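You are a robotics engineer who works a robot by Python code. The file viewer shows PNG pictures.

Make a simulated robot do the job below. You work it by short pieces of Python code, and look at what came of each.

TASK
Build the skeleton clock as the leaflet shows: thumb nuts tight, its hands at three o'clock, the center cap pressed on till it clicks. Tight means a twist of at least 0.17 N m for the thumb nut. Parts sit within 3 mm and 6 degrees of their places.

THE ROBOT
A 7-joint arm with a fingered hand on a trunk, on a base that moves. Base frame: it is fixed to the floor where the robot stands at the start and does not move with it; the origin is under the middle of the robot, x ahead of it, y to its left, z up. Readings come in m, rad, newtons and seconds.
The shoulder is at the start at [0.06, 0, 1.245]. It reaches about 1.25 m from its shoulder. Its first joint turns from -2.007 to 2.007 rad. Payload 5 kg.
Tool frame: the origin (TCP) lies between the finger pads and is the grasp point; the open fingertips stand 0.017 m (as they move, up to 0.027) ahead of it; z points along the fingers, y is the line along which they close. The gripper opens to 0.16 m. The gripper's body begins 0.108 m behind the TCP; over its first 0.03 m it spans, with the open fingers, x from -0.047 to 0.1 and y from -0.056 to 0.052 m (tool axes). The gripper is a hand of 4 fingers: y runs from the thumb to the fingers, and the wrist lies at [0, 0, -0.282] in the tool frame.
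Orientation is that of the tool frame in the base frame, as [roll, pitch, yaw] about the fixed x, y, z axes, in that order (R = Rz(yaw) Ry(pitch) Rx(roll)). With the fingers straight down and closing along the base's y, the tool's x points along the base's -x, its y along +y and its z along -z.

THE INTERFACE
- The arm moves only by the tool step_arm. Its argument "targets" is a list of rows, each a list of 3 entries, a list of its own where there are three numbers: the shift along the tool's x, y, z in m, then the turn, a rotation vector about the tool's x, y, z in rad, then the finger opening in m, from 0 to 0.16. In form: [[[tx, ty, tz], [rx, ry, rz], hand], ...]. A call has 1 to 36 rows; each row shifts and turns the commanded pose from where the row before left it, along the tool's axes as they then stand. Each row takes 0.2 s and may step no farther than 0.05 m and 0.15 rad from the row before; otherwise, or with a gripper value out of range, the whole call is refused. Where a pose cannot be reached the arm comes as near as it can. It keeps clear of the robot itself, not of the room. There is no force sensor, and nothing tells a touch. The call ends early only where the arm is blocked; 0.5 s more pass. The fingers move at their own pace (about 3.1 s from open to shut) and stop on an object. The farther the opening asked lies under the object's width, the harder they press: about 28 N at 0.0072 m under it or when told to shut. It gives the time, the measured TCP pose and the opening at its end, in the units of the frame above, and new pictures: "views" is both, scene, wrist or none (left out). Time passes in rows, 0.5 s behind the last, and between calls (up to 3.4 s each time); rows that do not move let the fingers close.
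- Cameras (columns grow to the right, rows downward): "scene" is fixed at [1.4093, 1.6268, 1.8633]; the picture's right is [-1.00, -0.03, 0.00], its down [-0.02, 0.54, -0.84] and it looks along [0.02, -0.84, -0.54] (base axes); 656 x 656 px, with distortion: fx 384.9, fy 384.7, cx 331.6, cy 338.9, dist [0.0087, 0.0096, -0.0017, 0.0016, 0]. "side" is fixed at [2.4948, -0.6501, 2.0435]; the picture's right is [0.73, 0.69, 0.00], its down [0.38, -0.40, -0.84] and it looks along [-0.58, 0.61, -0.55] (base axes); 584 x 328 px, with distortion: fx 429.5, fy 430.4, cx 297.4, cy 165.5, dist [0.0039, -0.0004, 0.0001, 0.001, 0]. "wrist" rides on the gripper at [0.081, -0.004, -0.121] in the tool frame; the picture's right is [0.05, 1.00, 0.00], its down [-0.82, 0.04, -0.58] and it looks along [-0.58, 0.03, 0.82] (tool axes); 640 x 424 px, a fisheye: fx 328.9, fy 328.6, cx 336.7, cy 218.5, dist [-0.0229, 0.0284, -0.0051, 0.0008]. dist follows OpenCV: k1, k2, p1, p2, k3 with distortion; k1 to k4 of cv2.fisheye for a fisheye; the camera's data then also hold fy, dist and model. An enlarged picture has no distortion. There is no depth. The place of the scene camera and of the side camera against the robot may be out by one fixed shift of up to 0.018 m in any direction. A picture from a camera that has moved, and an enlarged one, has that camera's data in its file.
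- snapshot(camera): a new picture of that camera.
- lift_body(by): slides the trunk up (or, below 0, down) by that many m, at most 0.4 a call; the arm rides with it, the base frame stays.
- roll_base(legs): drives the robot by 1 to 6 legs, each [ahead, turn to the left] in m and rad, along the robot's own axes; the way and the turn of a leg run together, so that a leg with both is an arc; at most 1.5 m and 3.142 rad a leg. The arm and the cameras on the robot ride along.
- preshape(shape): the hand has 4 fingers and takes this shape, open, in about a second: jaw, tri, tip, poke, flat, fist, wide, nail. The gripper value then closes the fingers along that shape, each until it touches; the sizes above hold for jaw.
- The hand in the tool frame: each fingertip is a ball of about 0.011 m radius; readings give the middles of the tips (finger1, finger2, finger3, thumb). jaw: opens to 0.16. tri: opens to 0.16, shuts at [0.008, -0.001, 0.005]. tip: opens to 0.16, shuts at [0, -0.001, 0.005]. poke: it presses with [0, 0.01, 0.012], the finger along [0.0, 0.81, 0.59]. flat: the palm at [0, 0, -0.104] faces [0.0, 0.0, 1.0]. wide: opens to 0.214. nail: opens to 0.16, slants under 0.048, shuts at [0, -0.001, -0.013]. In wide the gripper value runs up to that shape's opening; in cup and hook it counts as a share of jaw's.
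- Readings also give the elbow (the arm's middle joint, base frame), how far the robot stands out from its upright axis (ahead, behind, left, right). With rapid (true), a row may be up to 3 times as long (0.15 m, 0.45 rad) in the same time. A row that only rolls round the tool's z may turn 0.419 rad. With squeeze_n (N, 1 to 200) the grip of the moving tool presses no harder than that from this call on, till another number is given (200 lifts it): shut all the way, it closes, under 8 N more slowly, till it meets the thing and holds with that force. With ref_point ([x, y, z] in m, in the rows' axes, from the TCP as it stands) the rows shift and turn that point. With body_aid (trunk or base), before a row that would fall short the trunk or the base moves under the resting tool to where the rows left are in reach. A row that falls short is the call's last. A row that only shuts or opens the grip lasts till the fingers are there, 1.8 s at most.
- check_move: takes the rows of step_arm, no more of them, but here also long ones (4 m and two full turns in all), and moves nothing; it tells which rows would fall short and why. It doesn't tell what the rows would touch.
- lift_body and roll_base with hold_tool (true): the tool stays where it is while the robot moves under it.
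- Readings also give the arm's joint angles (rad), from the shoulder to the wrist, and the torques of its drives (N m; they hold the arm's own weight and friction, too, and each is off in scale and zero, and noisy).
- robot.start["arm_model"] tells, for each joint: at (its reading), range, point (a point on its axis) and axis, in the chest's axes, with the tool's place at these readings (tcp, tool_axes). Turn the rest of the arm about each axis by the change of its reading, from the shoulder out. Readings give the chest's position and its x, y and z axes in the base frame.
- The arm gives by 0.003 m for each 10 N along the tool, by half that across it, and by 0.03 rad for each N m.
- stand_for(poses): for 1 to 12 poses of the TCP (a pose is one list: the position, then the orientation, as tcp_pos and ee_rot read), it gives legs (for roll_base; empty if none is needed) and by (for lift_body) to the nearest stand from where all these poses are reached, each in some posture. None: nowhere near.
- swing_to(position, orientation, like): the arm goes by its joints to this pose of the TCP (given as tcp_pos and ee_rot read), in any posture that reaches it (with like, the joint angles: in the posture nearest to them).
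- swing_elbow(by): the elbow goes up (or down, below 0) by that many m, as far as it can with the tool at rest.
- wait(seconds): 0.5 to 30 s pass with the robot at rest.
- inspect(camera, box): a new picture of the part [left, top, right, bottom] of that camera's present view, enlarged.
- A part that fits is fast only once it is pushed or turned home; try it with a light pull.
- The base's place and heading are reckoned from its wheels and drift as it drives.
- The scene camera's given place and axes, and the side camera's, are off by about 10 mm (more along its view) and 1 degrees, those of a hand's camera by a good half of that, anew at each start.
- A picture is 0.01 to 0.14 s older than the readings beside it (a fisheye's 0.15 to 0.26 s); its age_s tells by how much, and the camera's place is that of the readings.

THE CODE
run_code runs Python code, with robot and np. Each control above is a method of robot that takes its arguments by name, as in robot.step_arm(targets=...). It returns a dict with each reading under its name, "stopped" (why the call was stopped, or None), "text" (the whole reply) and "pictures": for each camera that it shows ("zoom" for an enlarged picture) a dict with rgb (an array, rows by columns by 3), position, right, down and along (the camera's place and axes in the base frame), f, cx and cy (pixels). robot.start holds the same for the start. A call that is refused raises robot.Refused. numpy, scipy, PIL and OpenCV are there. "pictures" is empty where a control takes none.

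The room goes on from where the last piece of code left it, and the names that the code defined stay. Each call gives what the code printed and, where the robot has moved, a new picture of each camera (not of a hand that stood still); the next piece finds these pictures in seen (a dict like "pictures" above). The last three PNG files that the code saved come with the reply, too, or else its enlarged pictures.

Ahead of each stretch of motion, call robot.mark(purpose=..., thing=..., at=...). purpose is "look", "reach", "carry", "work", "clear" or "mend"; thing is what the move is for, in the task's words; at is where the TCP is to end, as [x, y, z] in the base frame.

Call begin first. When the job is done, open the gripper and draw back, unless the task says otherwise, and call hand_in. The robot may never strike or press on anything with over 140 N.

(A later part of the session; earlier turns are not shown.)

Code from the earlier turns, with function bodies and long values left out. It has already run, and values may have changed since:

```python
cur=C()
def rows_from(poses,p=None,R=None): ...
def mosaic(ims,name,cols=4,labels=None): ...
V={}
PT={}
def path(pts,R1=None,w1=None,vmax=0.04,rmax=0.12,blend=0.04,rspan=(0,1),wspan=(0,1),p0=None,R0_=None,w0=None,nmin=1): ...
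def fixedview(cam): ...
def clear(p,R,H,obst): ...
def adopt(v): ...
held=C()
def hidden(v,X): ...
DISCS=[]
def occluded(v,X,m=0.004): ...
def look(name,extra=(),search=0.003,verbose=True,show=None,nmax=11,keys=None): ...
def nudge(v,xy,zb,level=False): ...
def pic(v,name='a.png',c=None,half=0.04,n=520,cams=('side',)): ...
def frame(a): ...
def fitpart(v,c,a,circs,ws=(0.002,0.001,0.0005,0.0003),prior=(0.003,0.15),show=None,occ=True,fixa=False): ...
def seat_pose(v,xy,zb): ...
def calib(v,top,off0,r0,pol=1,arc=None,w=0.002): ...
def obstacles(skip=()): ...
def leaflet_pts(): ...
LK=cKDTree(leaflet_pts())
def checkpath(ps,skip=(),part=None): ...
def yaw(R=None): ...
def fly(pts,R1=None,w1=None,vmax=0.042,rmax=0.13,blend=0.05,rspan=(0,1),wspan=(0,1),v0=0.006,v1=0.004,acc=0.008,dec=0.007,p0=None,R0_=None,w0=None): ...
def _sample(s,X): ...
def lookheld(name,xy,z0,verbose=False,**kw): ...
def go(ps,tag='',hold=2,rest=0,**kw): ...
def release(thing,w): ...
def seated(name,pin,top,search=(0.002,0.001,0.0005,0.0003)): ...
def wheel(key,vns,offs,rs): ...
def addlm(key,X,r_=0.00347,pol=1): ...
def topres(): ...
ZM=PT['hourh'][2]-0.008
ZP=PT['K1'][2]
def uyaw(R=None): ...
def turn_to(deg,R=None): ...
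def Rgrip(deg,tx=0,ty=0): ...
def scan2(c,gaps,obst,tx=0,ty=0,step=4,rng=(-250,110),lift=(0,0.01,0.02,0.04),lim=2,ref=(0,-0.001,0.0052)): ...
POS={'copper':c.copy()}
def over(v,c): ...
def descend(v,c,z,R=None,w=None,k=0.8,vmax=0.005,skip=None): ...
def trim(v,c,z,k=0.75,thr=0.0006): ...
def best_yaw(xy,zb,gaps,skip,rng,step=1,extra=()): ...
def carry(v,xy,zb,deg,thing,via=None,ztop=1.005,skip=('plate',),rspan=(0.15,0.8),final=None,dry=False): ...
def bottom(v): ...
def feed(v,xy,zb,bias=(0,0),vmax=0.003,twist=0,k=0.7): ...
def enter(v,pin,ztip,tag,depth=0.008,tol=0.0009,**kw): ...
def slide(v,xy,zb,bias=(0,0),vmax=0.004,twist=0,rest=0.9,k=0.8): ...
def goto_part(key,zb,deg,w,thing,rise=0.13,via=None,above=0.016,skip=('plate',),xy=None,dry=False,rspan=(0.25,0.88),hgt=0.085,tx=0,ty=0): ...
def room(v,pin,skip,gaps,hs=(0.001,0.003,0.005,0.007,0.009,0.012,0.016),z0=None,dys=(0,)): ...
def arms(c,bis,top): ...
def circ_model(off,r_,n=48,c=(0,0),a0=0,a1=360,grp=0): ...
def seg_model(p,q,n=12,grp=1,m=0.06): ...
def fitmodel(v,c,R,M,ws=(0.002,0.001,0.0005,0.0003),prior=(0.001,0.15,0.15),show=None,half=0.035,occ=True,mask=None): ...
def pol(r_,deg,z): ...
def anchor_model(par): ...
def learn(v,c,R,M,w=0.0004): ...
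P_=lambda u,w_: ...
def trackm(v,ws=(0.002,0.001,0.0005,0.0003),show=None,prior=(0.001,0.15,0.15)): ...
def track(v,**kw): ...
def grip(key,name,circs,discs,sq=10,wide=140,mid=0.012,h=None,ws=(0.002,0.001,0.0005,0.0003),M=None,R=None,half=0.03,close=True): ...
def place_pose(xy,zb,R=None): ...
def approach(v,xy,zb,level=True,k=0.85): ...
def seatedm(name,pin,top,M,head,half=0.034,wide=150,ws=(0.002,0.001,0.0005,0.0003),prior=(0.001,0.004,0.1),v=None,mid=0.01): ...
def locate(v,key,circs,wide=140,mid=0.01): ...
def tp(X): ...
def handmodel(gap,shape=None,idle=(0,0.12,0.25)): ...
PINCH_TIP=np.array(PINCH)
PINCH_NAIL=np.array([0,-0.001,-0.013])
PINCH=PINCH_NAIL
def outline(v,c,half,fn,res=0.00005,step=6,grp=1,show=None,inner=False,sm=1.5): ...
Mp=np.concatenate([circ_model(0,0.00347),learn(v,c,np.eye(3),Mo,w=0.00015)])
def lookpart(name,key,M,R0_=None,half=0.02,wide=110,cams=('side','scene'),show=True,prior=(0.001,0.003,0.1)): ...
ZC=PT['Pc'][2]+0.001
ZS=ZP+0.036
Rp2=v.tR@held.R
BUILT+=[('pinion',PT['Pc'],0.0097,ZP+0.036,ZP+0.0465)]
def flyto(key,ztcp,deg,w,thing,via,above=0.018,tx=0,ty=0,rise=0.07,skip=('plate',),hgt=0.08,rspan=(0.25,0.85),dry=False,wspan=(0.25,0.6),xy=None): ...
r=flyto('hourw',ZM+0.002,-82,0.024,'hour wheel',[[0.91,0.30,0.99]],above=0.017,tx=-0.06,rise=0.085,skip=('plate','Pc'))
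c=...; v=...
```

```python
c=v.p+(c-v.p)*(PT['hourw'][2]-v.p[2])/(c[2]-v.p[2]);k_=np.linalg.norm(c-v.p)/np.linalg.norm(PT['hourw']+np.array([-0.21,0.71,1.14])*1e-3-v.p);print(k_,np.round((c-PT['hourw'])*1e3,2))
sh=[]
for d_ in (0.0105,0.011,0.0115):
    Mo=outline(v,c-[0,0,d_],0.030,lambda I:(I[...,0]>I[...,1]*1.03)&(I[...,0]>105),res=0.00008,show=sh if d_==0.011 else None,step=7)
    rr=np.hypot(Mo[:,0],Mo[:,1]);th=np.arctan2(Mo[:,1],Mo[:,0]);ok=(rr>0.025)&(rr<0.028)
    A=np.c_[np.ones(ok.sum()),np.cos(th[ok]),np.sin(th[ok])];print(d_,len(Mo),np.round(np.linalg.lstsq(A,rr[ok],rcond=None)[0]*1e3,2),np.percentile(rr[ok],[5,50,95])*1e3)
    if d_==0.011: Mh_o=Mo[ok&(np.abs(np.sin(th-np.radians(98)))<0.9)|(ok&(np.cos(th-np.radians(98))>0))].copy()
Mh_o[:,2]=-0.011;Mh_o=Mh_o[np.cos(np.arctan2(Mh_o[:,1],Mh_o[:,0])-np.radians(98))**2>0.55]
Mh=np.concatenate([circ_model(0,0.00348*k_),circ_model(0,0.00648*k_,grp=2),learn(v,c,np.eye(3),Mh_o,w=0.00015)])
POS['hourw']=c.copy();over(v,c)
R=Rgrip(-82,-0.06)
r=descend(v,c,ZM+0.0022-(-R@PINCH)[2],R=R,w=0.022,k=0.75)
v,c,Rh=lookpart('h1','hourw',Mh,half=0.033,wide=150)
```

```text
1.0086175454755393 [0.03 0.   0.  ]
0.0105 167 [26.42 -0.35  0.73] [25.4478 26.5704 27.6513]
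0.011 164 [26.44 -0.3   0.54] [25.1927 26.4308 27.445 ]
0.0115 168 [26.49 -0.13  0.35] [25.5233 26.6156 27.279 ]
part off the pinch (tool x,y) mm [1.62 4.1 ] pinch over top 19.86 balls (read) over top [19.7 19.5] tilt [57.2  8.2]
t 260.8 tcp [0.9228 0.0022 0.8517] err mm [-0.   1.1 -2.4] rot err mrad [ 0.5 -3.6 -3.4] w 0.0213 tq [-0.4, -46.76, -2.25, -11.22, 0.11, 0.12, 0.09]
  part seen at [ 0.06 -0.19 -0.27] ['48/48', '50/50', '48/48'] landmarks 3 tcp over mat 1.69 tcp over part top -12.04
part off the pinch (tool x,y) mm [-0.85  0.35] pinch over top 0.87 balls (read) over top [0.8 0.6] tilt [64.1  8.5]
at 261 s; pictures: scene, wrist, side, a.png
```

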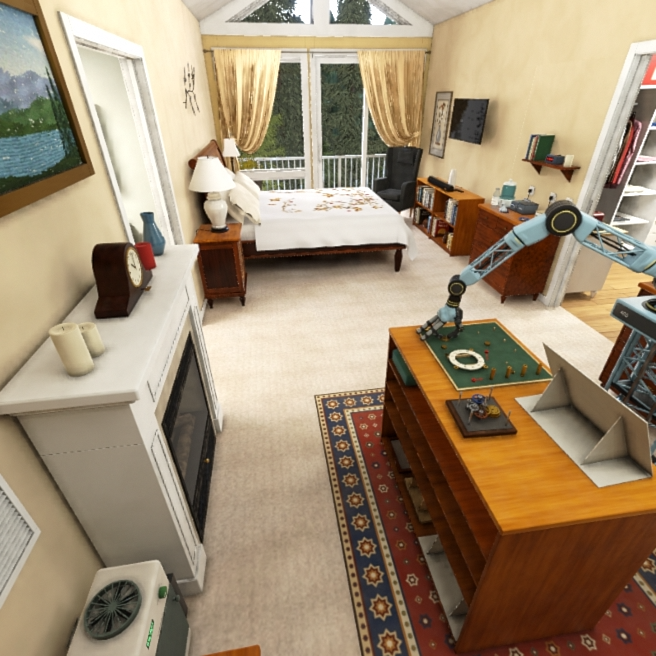

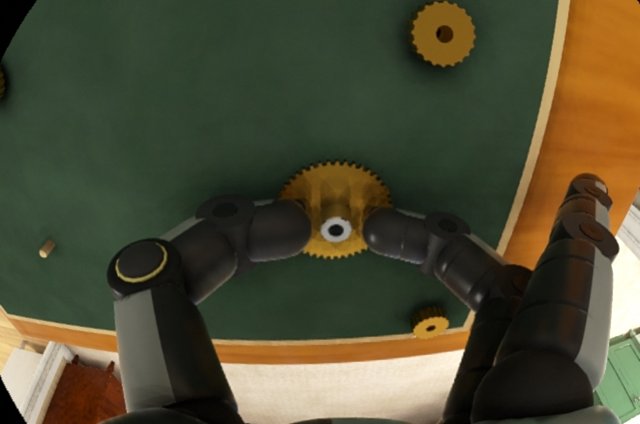

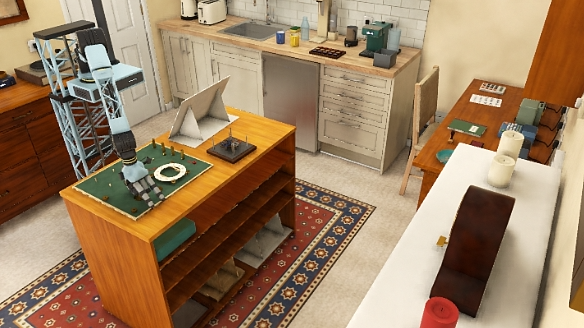

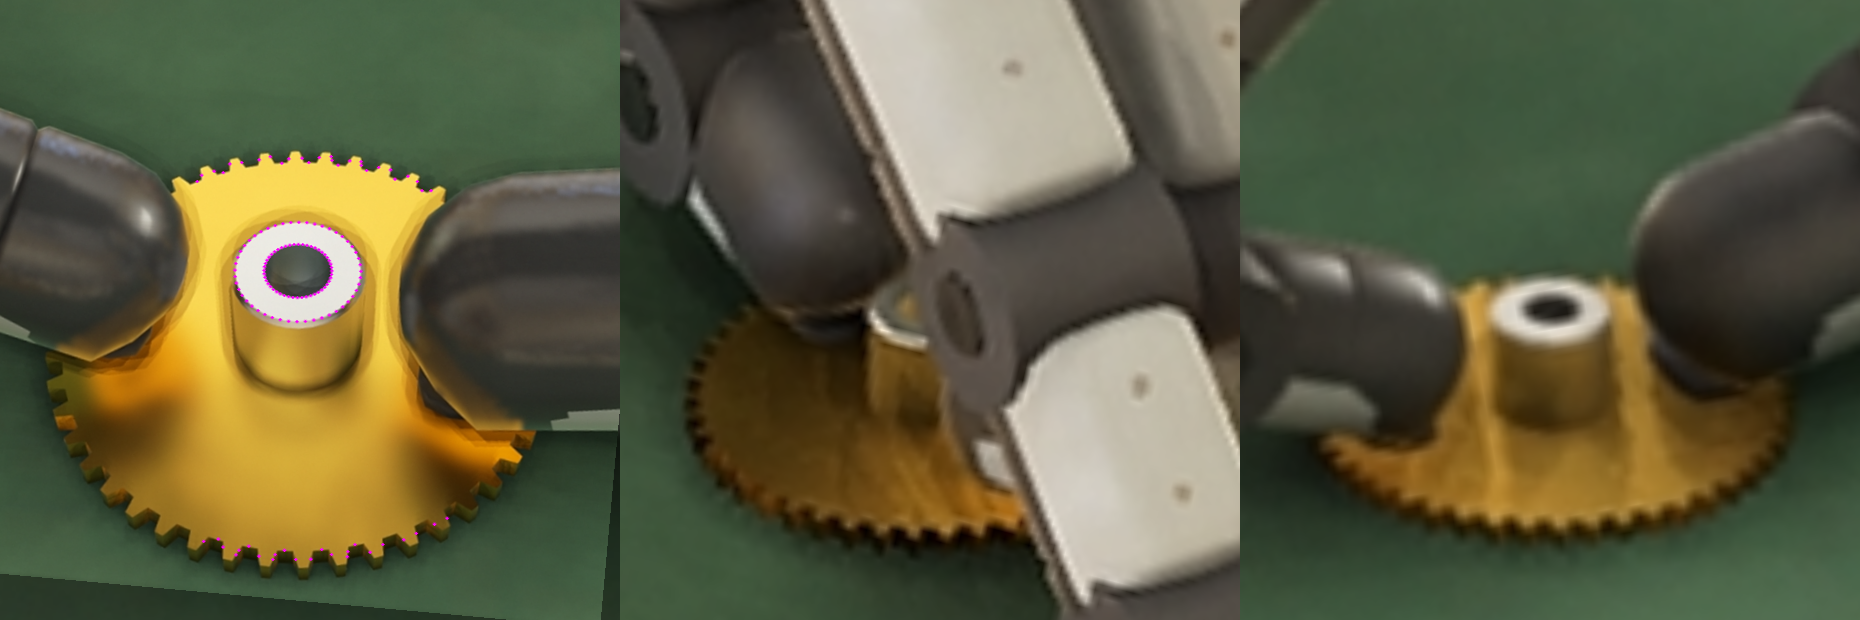

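```python
POS['hourw']=c.copy();adopt(v)
v=grip('hourw','h2',None,[],sq=5,wide=150,mid=0.006,h=0.014,M=Mh,R=Rh,half=0.033)
if 0.004<v.read['width']<0.016:
    adopt(v)
    robot.mark(purpose='carry',thing='hour wheel',at=list(np.r_[PT['Pc'][:2],ZP+0.05]))
    r=go(path([cur.p+[0,0,0.016]],vmax=0.006),'lift',hold=0,rest=1.0);print(r['fingertips'])
    v=lookheld('h3',POS['hourw'],ZM);print(np.round(held.c*1e3,2),np.round(held.a*1e3))
```

```text
t 262.9 tcp [0.9234 0.0023 0.8515] err mm [-0.   0.  -2.1] rot err mrad [ 0.8 -2.8 -0.6] w 0.0094 tq [0.29, -47.05, -2.37, -10.27, 0.05, 0.34, 0.05]
[[0.03, 0.1042, 0.0002], [-0.0005, 0.0124, -0.0124], [-0.0299, 0.1036, 0.0005], [-0.0004, -0.0182, -0.0141]]
  held: moved [ 0.36 -1.16 -0.33] turned mrad [ -2.3   4.1 -11.8] ['31/31', '41/41', '19/19'] heading 0.7
bottom off axis mm [-1.16  0.26] height over seat -0.02 tilt mrad [-4.5 -4.8]
  top in tool [ -0.5   -1.9  -13.35]
t 264.9 tcp [0.9258 0.0009 0.8681] err mm [ 2.2 -1.4 -0.6] rot err mrad [0.5 3.2 0.8] w 0.0094 tq [-0.31, -48.25, -2.16, -11.62, 0.11, 0.1, 0.11]
[[0.0302, 0.1013, 0.0014], [-0.0005, 0.0124, -0.0124], [-0.0301, 0.1012, 0.0019], [-0.0004, -0.0182, -0.0141]]
  held: moved [ 0.   -0.01  0.05] turned mrad [-15.4   6.4  -1.2] ['31/31', '40/40', '19/19'] heading 0.8
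bottom off axis mm [ 0.19 -1.25] height over seat 15.45 tilt mrad [-16.8 -13.3]
  landmarks 2 top off axis [-0.05 -1.44]
[ -0.5   -1.91 -13.3 ] [ -11.   47. -999.]
at 265 s; pictures: scene, wrist, side, a.png
```

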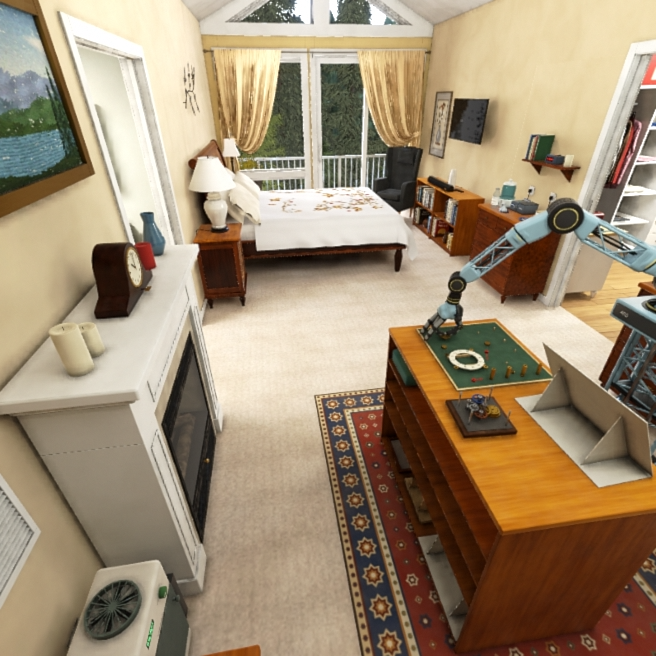

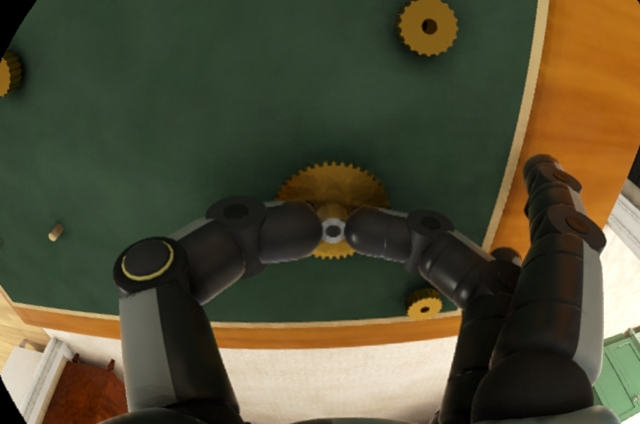

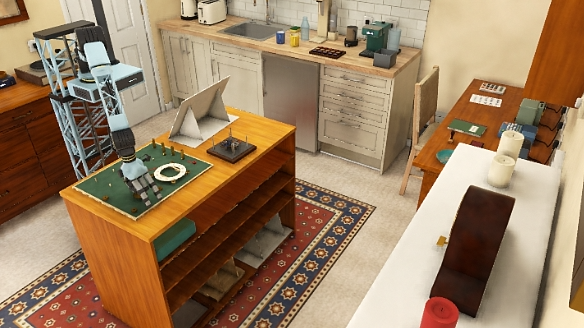

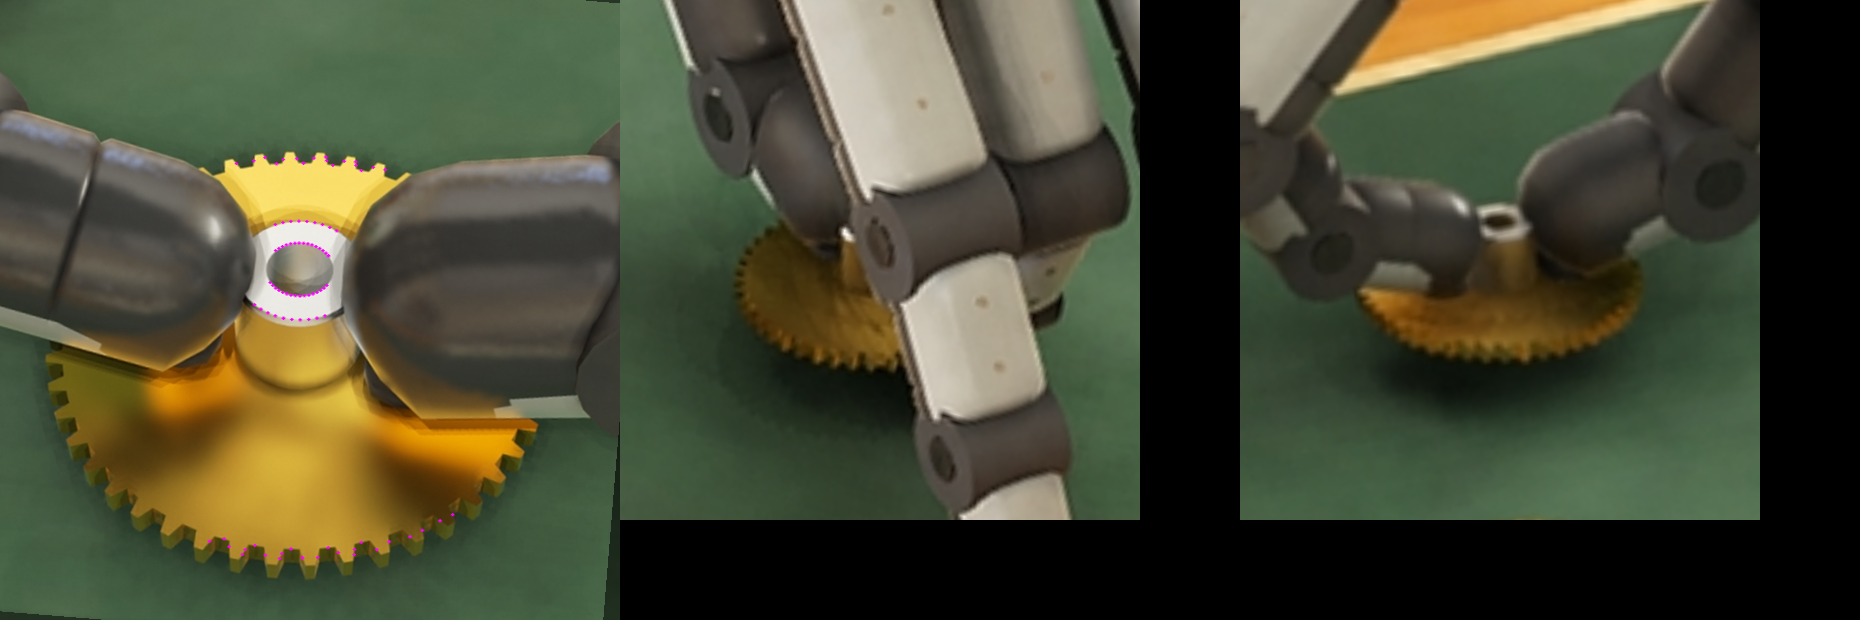

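```python
held.discs=[(0,0.007),(0.011,0.0275)]
r=carry(v,PT['Pc'],ZC+0.006,-82,'hour wheel',via=[[0.91,0.30,0.995]],ztop=0.985)
if r:
    v=lookheld('h4',PT['Pc'],ZC,verbose=True)
```

```text
rows 24 least clearance mm 10.9 mat row 0 leaflet 150
every row is in reach
t 271.5 tcp [0.9016 0.5518 0.9614] err mm [-0.4  1.7 -0.2] rot err mrad [ 2.5 -0.  -1.1] w 0.0089 tq [-0.28, -47.14, -3.57, -13.11, -0.05, 0.1, 0.08]
[-0.237, 0.927, -0.045, 1.372, 0.023, 0.806, 0.258]
h4 pnp {'P8': 0.5, 'P11': 0.2, 'Bcopper': 0.2, 'TPk': 1.0, 'Bescape': 0.1, 'TPe': 0.5, 'FP8': 0.4, 'FP11': 0.2, 'FP1': 0.3, 'hourh': 0.2, 'L11': 0.2} 
  true-read [ 1.2 -0.1  0.   0.  -0.   0.5] sd [0.08 0.04 0.1  0.38 0.98 0.29] 
  true [0.9028 0.5519 0.9622] true-cmd [0.81 1.78 0.63 2.52 0.68 0.04]
  held: moved [-0.07  0.04  0.16] turned mrad [-4.5  3.6 -2.1] ['32/32', '39/40', '19/19'] heading 1.03
bottom off axis mm [0.92 1.78] height over seat 6.48 tilt mrad [-3.2 -6.6]
  landmarks 11 top off axis [0.88 1.68]
at 272 s; pictures: scene, wrist, side, a.png
```

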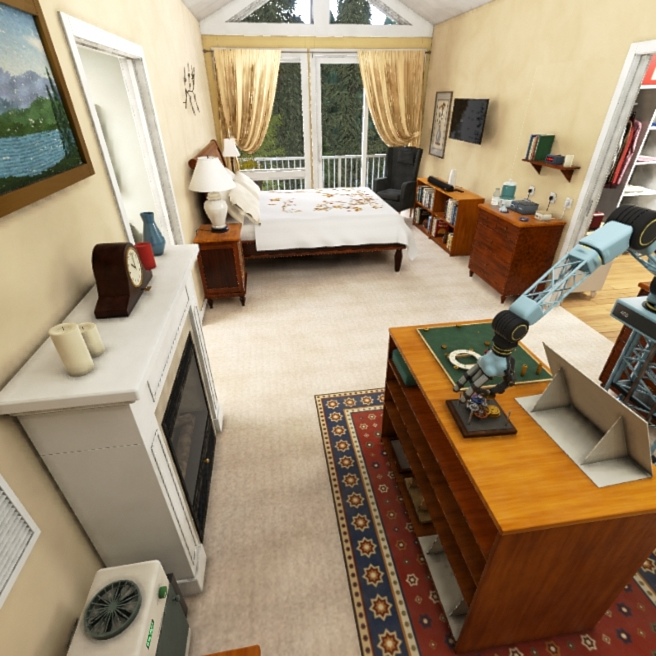

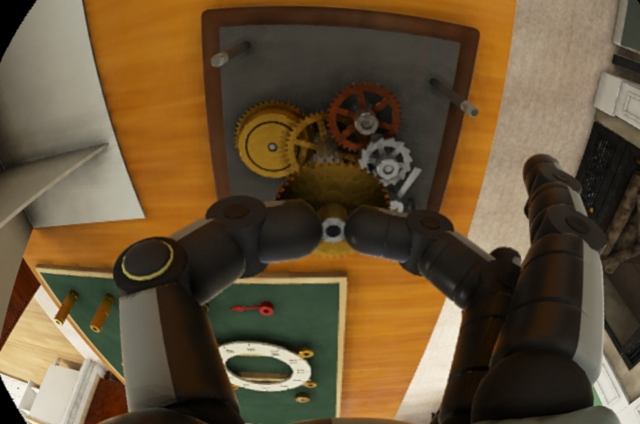

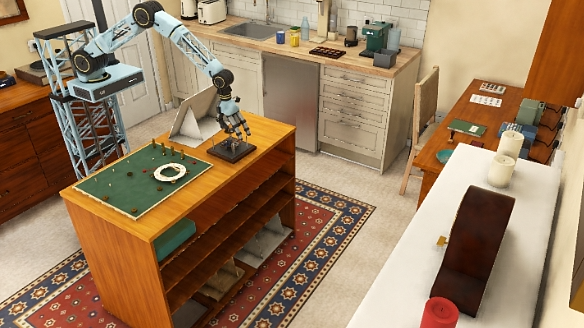

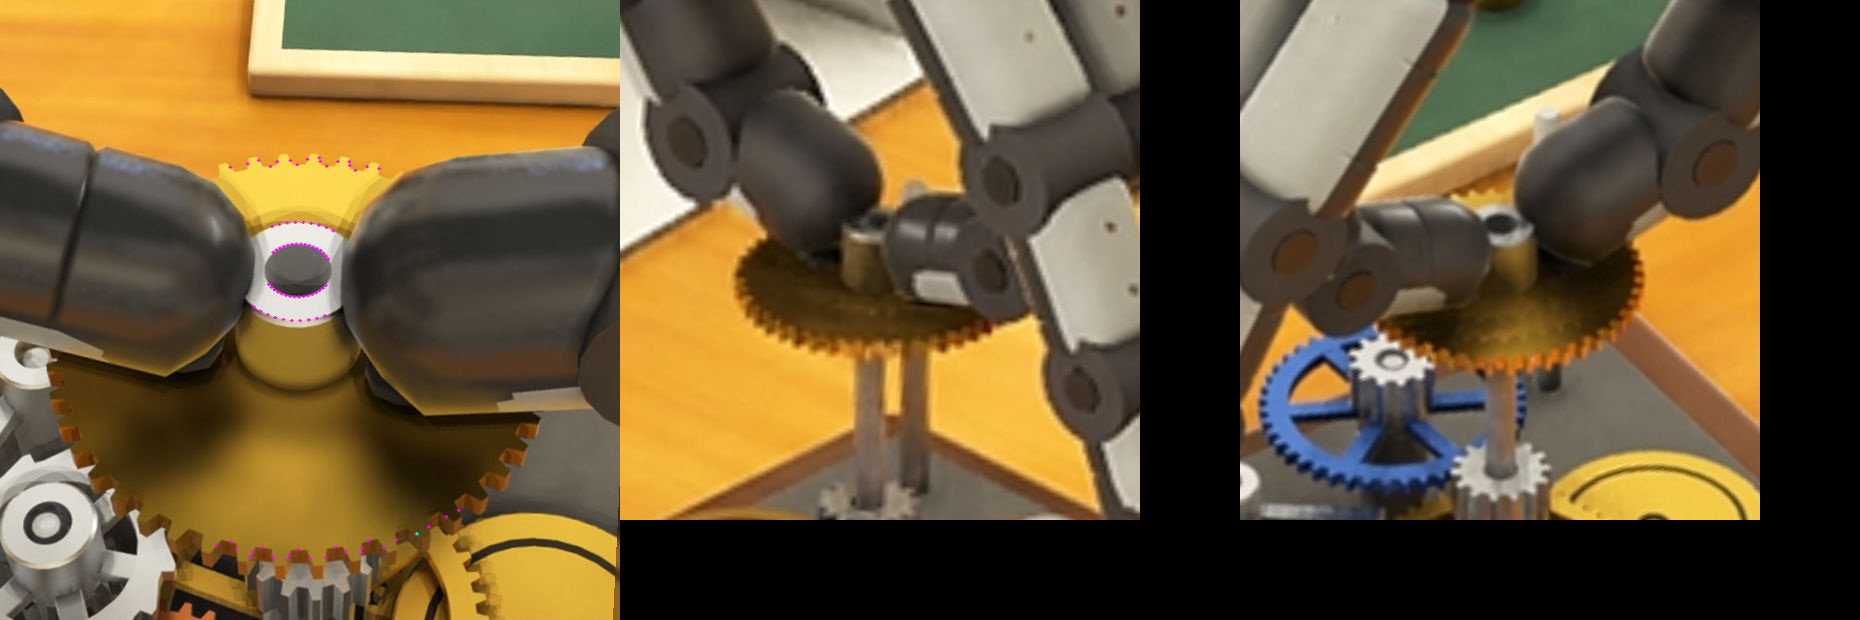

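```python
v=enter(v,'Pc',ZC,'h5',depth=0.010)
ZH=ZP+0.0465
room(v,'Pc',['Pk','Pr','Pe','Pb','Pa','Pc','pinion'],(0.009,0.022),z0=ZH,hs=(0,0.003,0.006))
```

```text
t 273.8 tcp [0.9012 0.551  0.9573] err mm [-0.8  0.6 -0.9] rot err mrad [-0.  -0.7  2.8] w 0.0089 tq [-0.23, -47.24, -3.37, -13.2, -0.04, 0.11, 0.07]
  held: moved [ 0.03 -0.   -0.05] turned mrad [-0.4  0.5 -0. ] ['32/32', '39/40', '19/19'] heading 1.05
bottom off axis mm [0.16 0.52] height over seat 3.05 tilt mrad [-3.5 -7. ]
  landmarks 10 top off axis [0.11 0.42]
t 276.6 tcp [0.9026 0.5497 0.9449] err mm [ 0.7 -0.6 -0.8] rot err mrad [ 0.2 -0.8  2.5] w 0.0088 tq [-0.16, -47.48, -3.64, -12.97, -0.03, 0.05, 0.07]
  held: moved [ 0.08 -0.15  0.1 ] turned mrad [13.5 13.3 -1.9] ['32/32', '40/40', '19/19'] heading 1.19
bottom off axis mm [0.41 0.12] height over seat -11.52 tilt mrad [ 11.6 -18.2]
  landmarks 10 top off axis [ 0.57 -0.14]
0 [(0, 7.4, 'escape'), (3, 9.6, 'P11'), (6, 10.8, 'P11')]
at 277 s; pictures: scene, wrist, side, a.png
```

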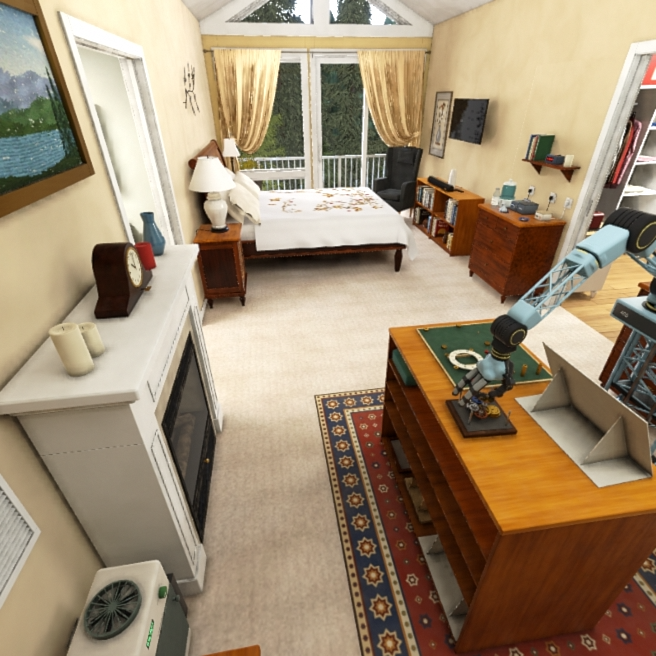

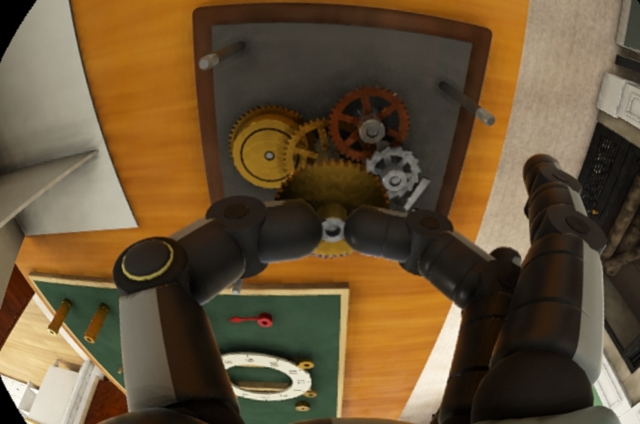

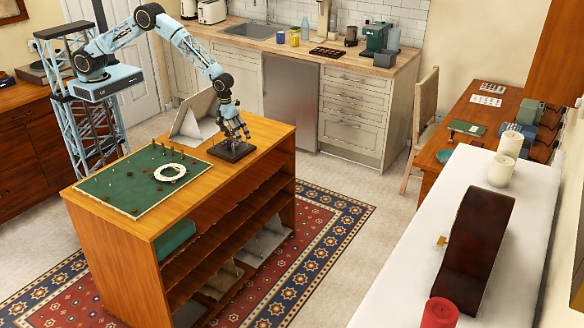

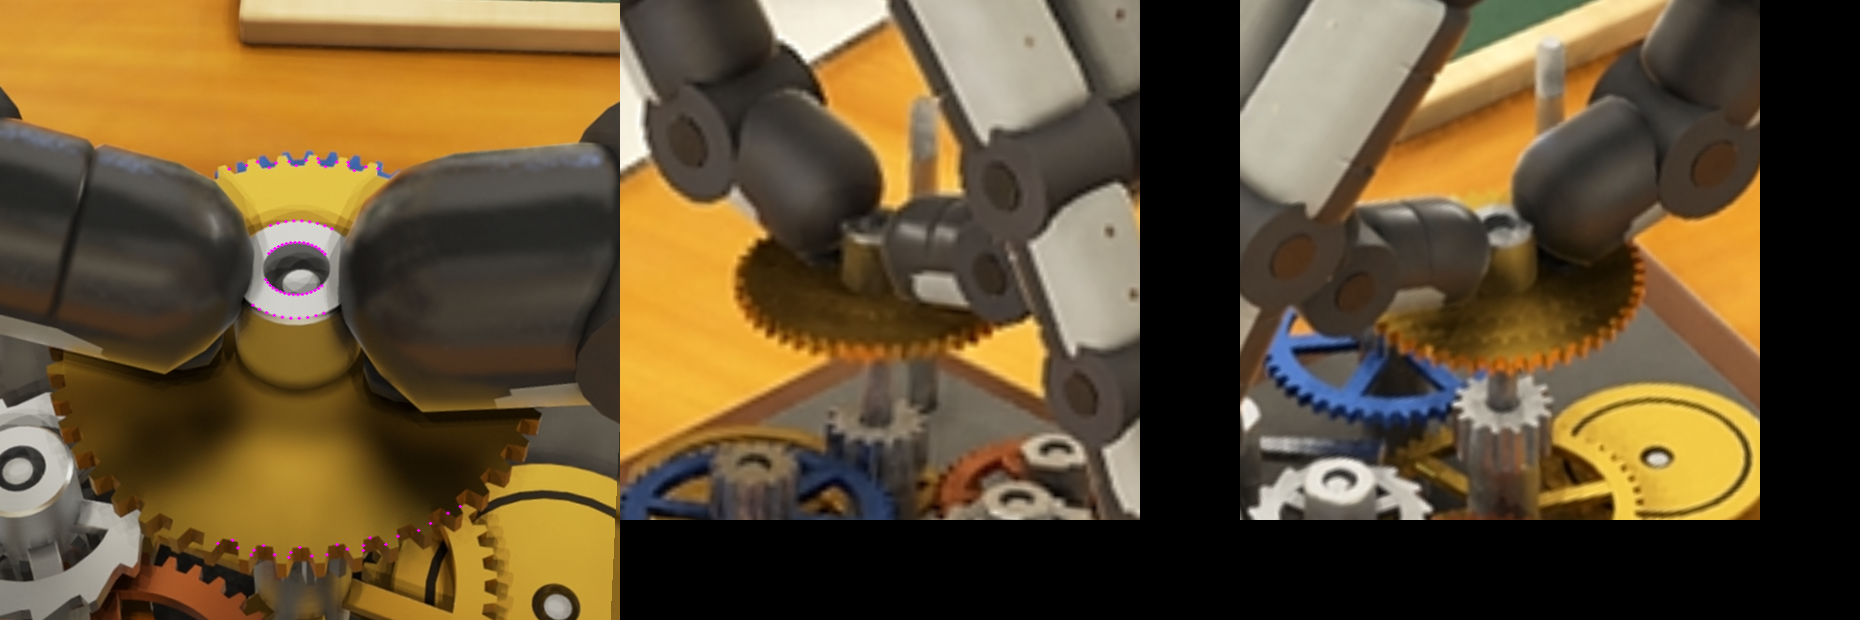

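```python
r=slide(v,PT['Pc'],ZH+0.0012,vmax=0.005)
v=lookheld('h6',PT['Pc'],ZH)
```

```text
t 279.4 tcp [0.9016 0.5503 0.9168] err mm [-0.6  0.2  1.4] rot err mrad [ 0.2 -0.7  2.5] w 0.0089 tq [0.5, -47.55, -4.81, -12.13, -0.33, 0.17, 0.14]
  held: moved [ 0.41  0.02 -0.2 ] turned mrad [-4.4  2.8 -2.8] ['13/32', '34/40', '12/20'] heading 1.37
bottom off axis mm [0.07 0.12] height over seat 3.19 tilt mrad [  7.  -21.4]
  landmarks 8 top off axis [ 0.17 -0.17]
at 279 s; pictures: scene, wrist, side, a.png
```

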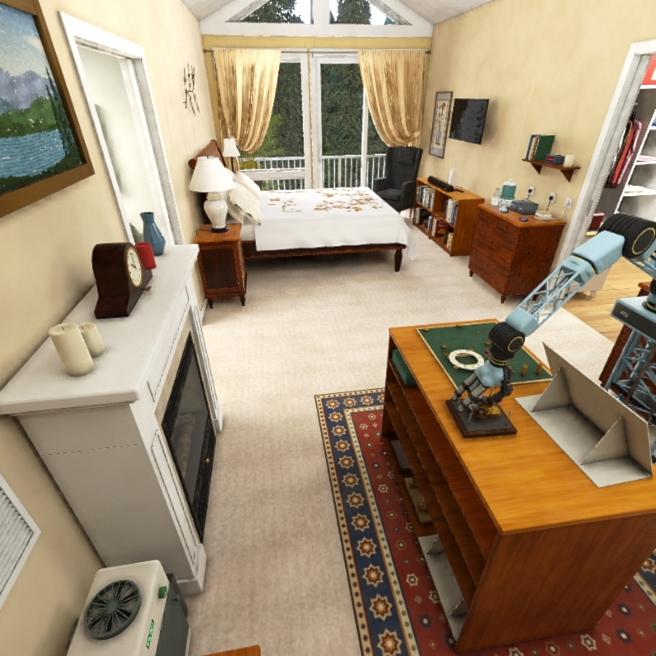

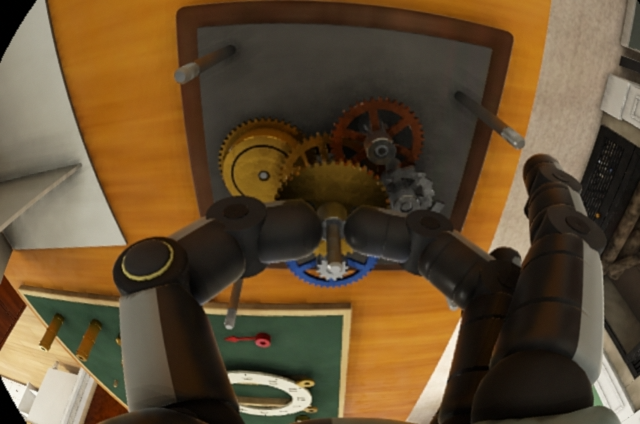

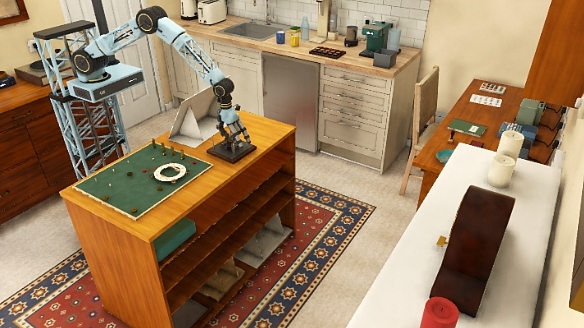

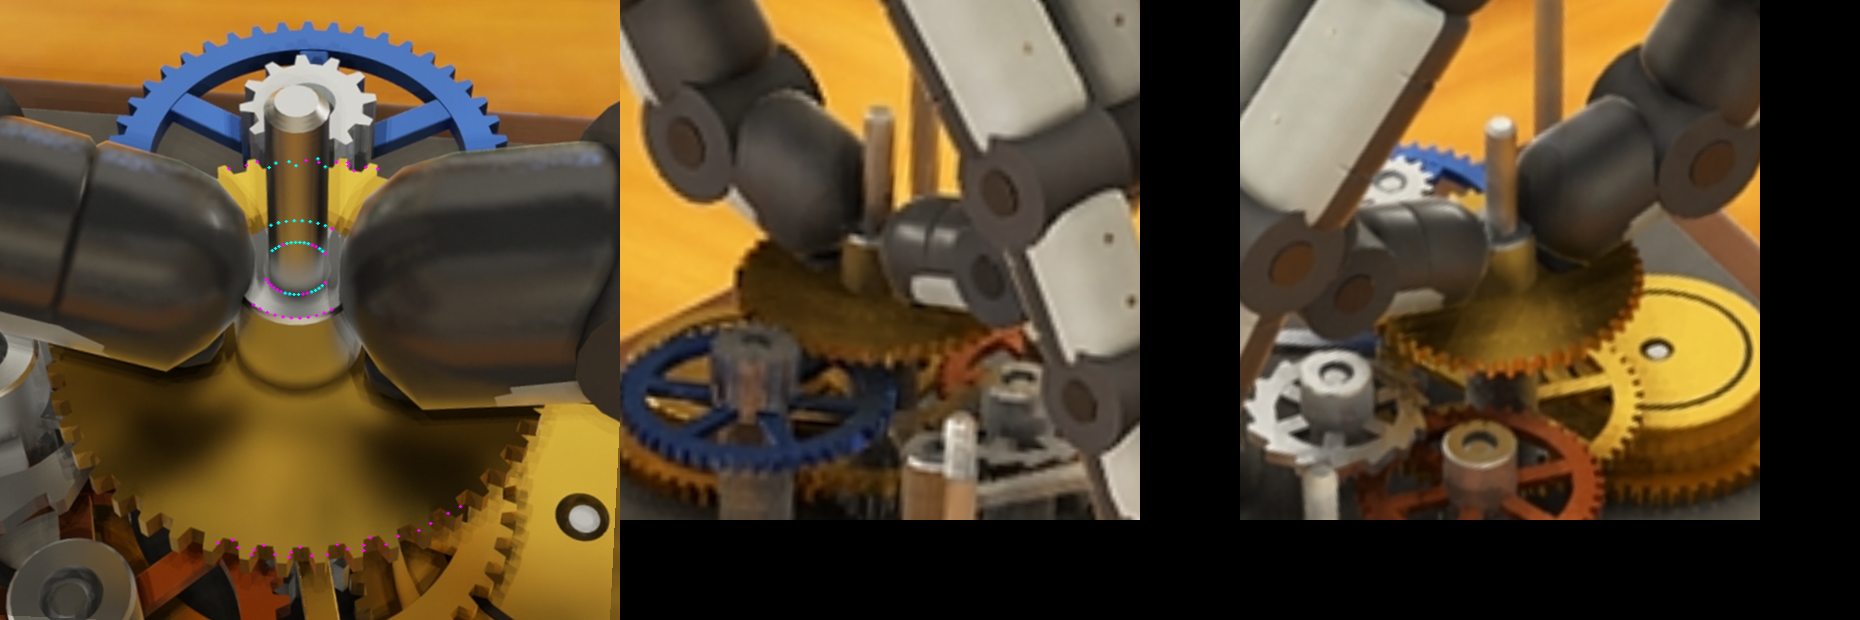

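```python
Rp2=v.tR@held.R
release('hour wheel',0.026)
v,c,R_=seatedm('h7','Pc',ZH+0.014,Mh,np.degrees(np.arctan2(Rp2[1,0],Rp2[0,0])),half=0.033,wide=150,mid=0.006)
```

```text
t 281.6 tcp [0.9017 0.5499 0.9169] err mm [-0.5 -0.2  1.5] rot err mrad [ 0.2 -0.7  2.5] w 0.0265 tq [-0.43, -47.21, -3.5, -12.18, -0.01, 0.12, 0.09]
let go: top off axis [ 0.05 -0.43] top over plate 61.47 heading 1.26 want 1.37 tilt [-5.7 -2.8] ['27/48', '45/51', '39/48']
at 282 s; pictures: scene, wrist, side, a.png
```

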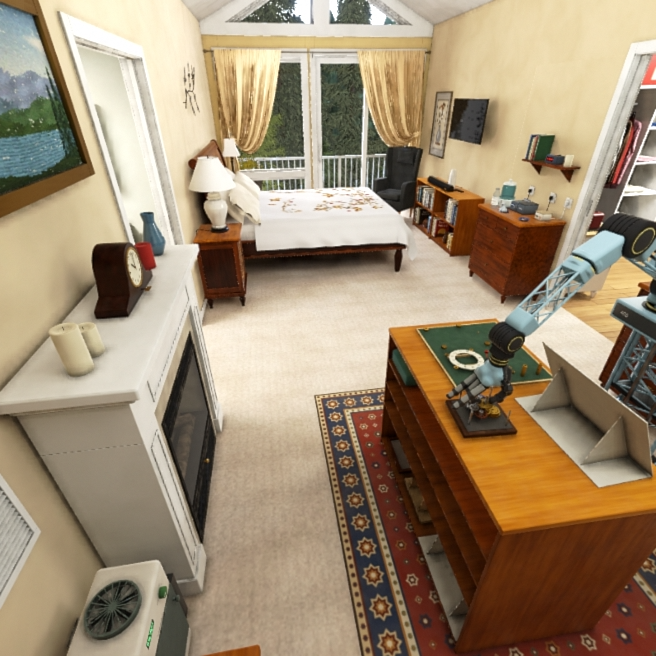

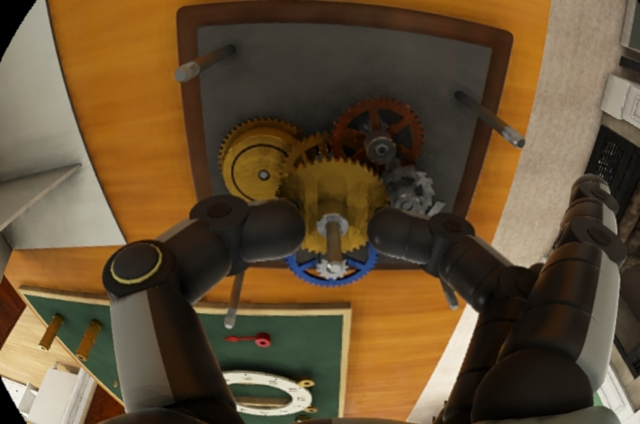

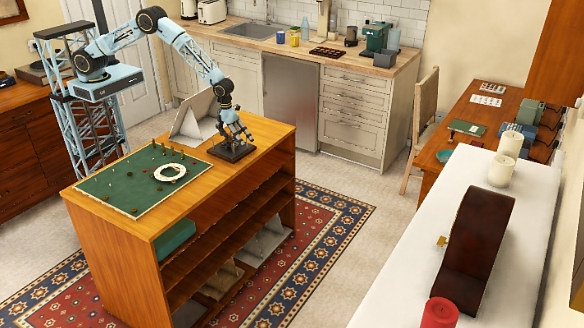

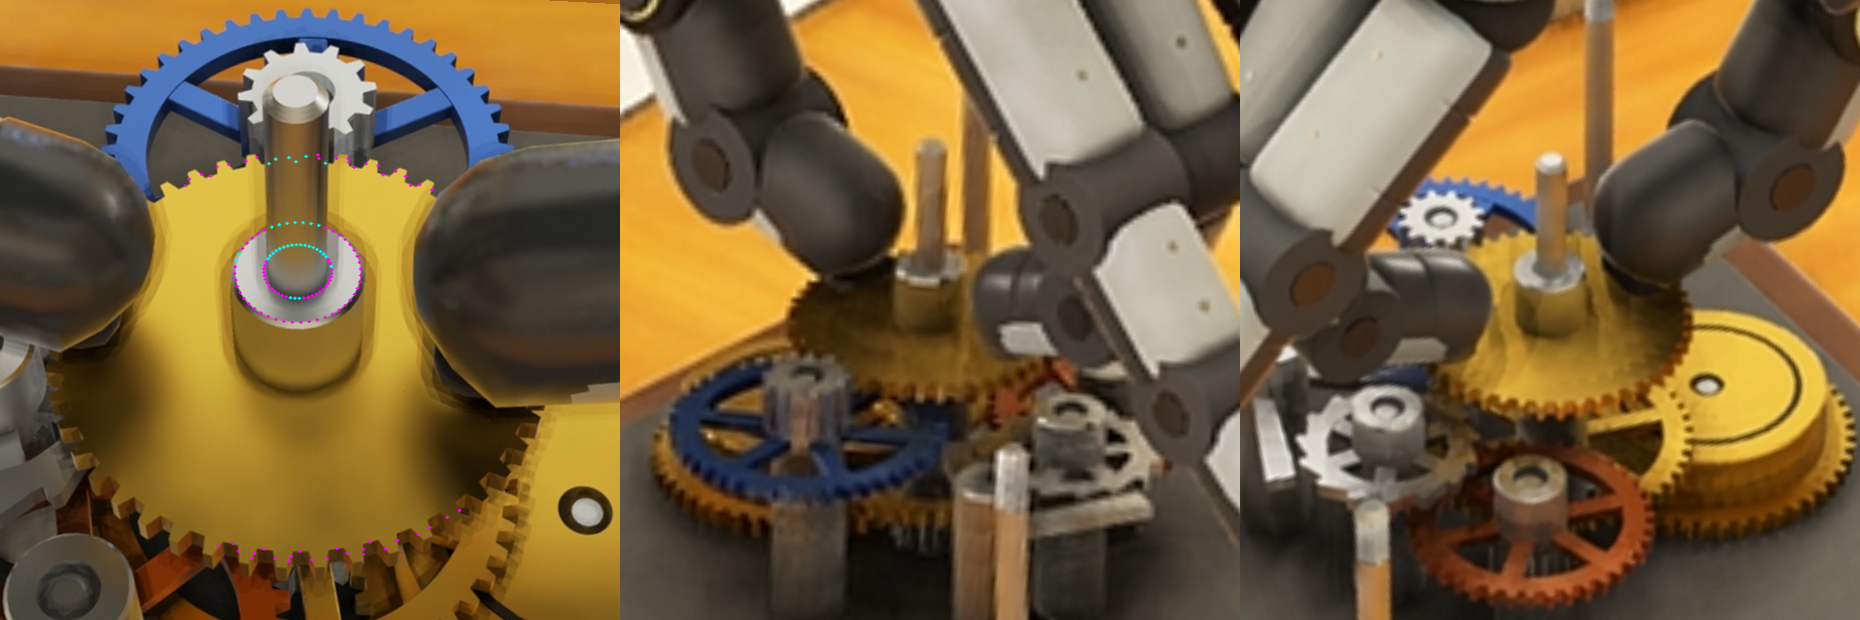

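```python
BUILT+=[('hourwheel',PT['Pc'],0.0275,ZP+0.047,ZP+0.0505),('hourwheel',PT['Pc'],0.007,ZP+0.047,ZP+0.0615)]
DISCS.append((np.r_[PT['Pc'][:2],ZP+0.0505],0.0275))
ims=[]
for cam in ('side','scene'):
    f=fixedview(cam)
    for k in ('p1','p3'):
        f.shoot(PT[k]-[0,0,0.025]);ims.append(f.virt(PT[k]-[0,0,0.025],0.042,480))
mosaic(ims,'a.png',4)
for k in ('p1','p2','p3','p4'): print(k,PT[k],(PT[k][2]-ZM)*1e3)
for shape,ref in (('nail',PINCH_NAIL),('tip',PINCH_TIP)):
    MODE=shape;print(shape)
    for k in ('P1','P4','P8','P11'):
        ob=[o for o in obstacles(['plate',k,'p1'])];out=[];Hs=[handmodel(g)[0] for g in (0.011,0.027)]
        for a_ in np.arange(-230,111,10):
            R=Rgrip(a_,-0.04);p=np.r_[PT[k][:2],ZP+0.045]-R@ref
            b=min(clear(p+[0,0,l],R,H,ob) for H in Hs for l in (0,0.01,0.02,0.04));lk=min((LK.query(H[:,:3]@R.T+p)[0]-H[:,3]).min() for H in Hs)
            out.append((int(a_),int(min(b[0],lk)*1e3)))
        print(' ',k,[o for o in out if o[1]>4])
MODE='nail'
```

```text
p1 [0.7937 0.321  0.9048] 52.92250388693365
p2 [0.725  0.3075 0.9048] 52.91997748947019
p3 [0.6563 0.294  0.9048] 52.95182823501976
p4 [0.5877 0.2804 0.9048] 52.9236202745692
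nail
  P1 [(-230, 5), (-220, 16), (-210, 17), (-200, 14), (-190, 11), (-180, 8), (-50, 10), (-40, 15), (-30, 15)]
  P4 [(-180, 11), (-170, 19), (-160, 22), (-150, 25), (-140, 29), (-130, 26), (-120, 23), (-110, 18), (-100, 10), (30, 7), (40, 24), (50, 24), (60, 21), (70, 15), (80, 9)]
  P8 [(-230, 36), (-220, 36), (-210, 30), (-200, 19), (-60, 19), (-50, 33), (-40, 35), (-30, 32), (-20, 28), (-10, 24), (0, 21), (10, 15), (20, 8), (80, 11), (90, 18), (100, 23), (110, 29)]
  P11 [(-140, 7), (-130, 20), (-120, 16), (-110, 13), (-100, 10), (-90, 7), (-80, 5), (10, 7), (20, 13), (30, 20), (40, 24), (50, 22), (60, 19)]
tip
  P1 [(-230, 8), (-220, 17), (-210, 17), (-200, 14), (-190, 11), (-180, 8), (-170, 5), (-70, 6), (-60, 9), (-50, 12), (-40, 15), (-30, 17), (10, 7)]
  P4 [(-200, 6), (-190, 10), (-180, 15), (-170, 19), (-160, 23), (-150, 26), (-140, 29), (-130, 26), (-120, 23), (-110, 18), (-100, 12), (30, 7), (40, 27), (50, 24), (60, 21), (70, 16), (80, 12), (90, 8)]
  P8 [(-230, 41), (-220, 37), (-210, 34), (-200, 19), (-60, 20), (-50, 38), (-40, 35), (-30, 32), (-20, 29), (-10, 26), (0, 24), (10, 22), (20, 20), (30, 17), (40, 15), (50, 14), (60, 16), (70, 18), (80, 22), (90, 27), (100, 32), (110, 36)]
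  P11 [(-140, 8), (-130, 20), (-120, 17), (-110, 13), (-100, 10), (-90, 7), (-80, 6), (-70, 5), (-40, 5), (-30, 6), (-20, 7), (-10, 8), (0, 11), (10, 14), (20, 18), (30, 22), (40, 24), (50, 21), (60, 18)]
at 282 s; pictures: a.png
```

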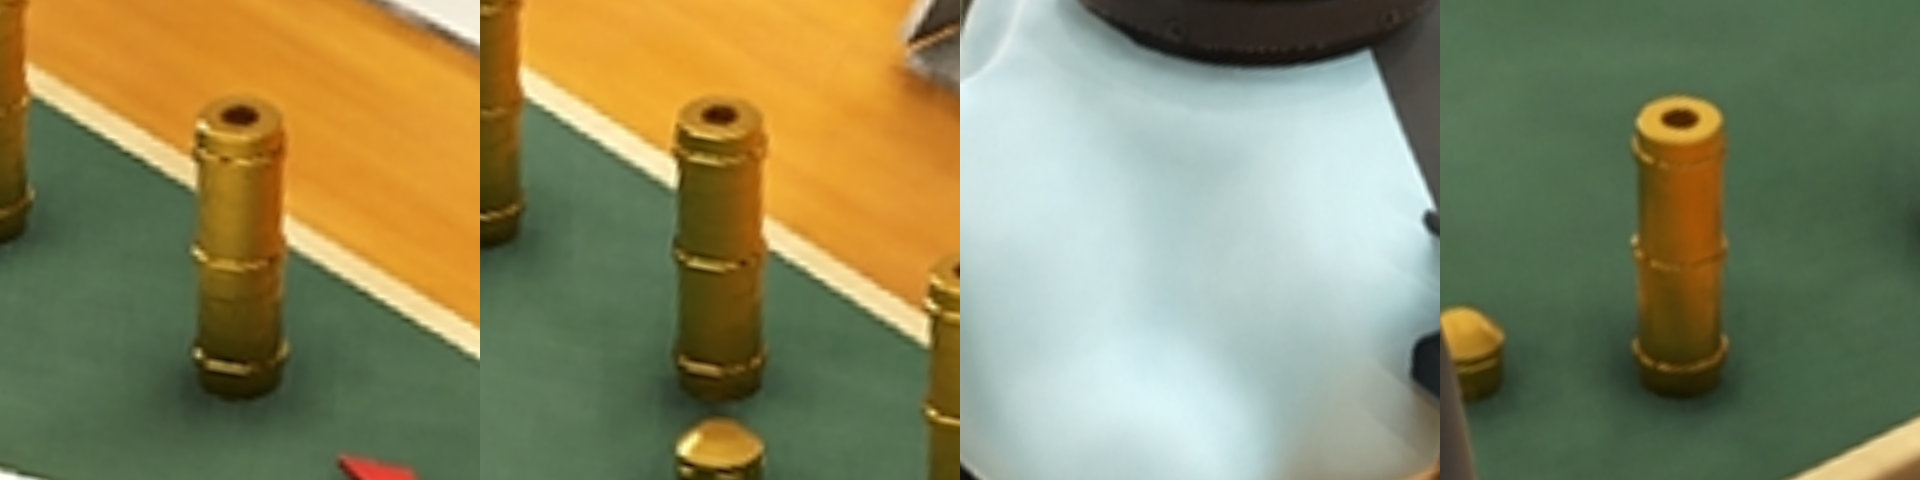

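```python
def pickscan(k,ztcp,gaps,rng,tx=-0.04,step=10,skip=()):
    ob=obstacles(['plate','mat',k]+list(skip));out=[];Hs=[handmodel(g)[0] for g in gaps]
    for a_ in np.arange(rng[0],rng[1]+1,step):
        R=Rgrip(a_,tx);p=np.r_[PT[k][:2]-(R@PINCH)[:2],ztcp]
        b=min(clear(p+[0,0,l],R,H,ob) for H in Hs for l in (0,0.01,0.02,0.04));lk=min((LK.query(H[:,:3]@R.T+p)[0]-H[:,3]).min() for H in Hs)
        out.append((int(a_),int(b[0]*1e3),b[1],int(lk*1e3)))
    print(k,out)
ZG=ZM+0.053-0.009-0.013
pickscan('p1',ZG,(0.011,0.03),(-200,-110))
adopt(V['h7'])
r=flyto('p1',ZG,-150,0.028,'pillar',[[0.85,0.43,0.99]],above=0.028,tx=-0.04,rise=0.085,skip=('plate','Pc','hourwheel'),hgt=0.075,dry=True)
```

```text
p1 [(-200, 4, 'dial', 118), (-190, 4, 'dial', 112), (-180, 4, 'dial', 107), (-170, 4, 'dial', 104), (-160, 4, 'dial', 104), (-150, 4, 'dial', 105), (-140, 4, 'dial', 109), (-130, 4, 'dial', 114), (-120, 4, 'dial', 115), (-110, 4, 'dial', 111)]
rows 17 least clearance mm 11.4 pinion row 0 leaflet 72
every row is in reach
at 282 s; pictures: scene, wrist, side
```

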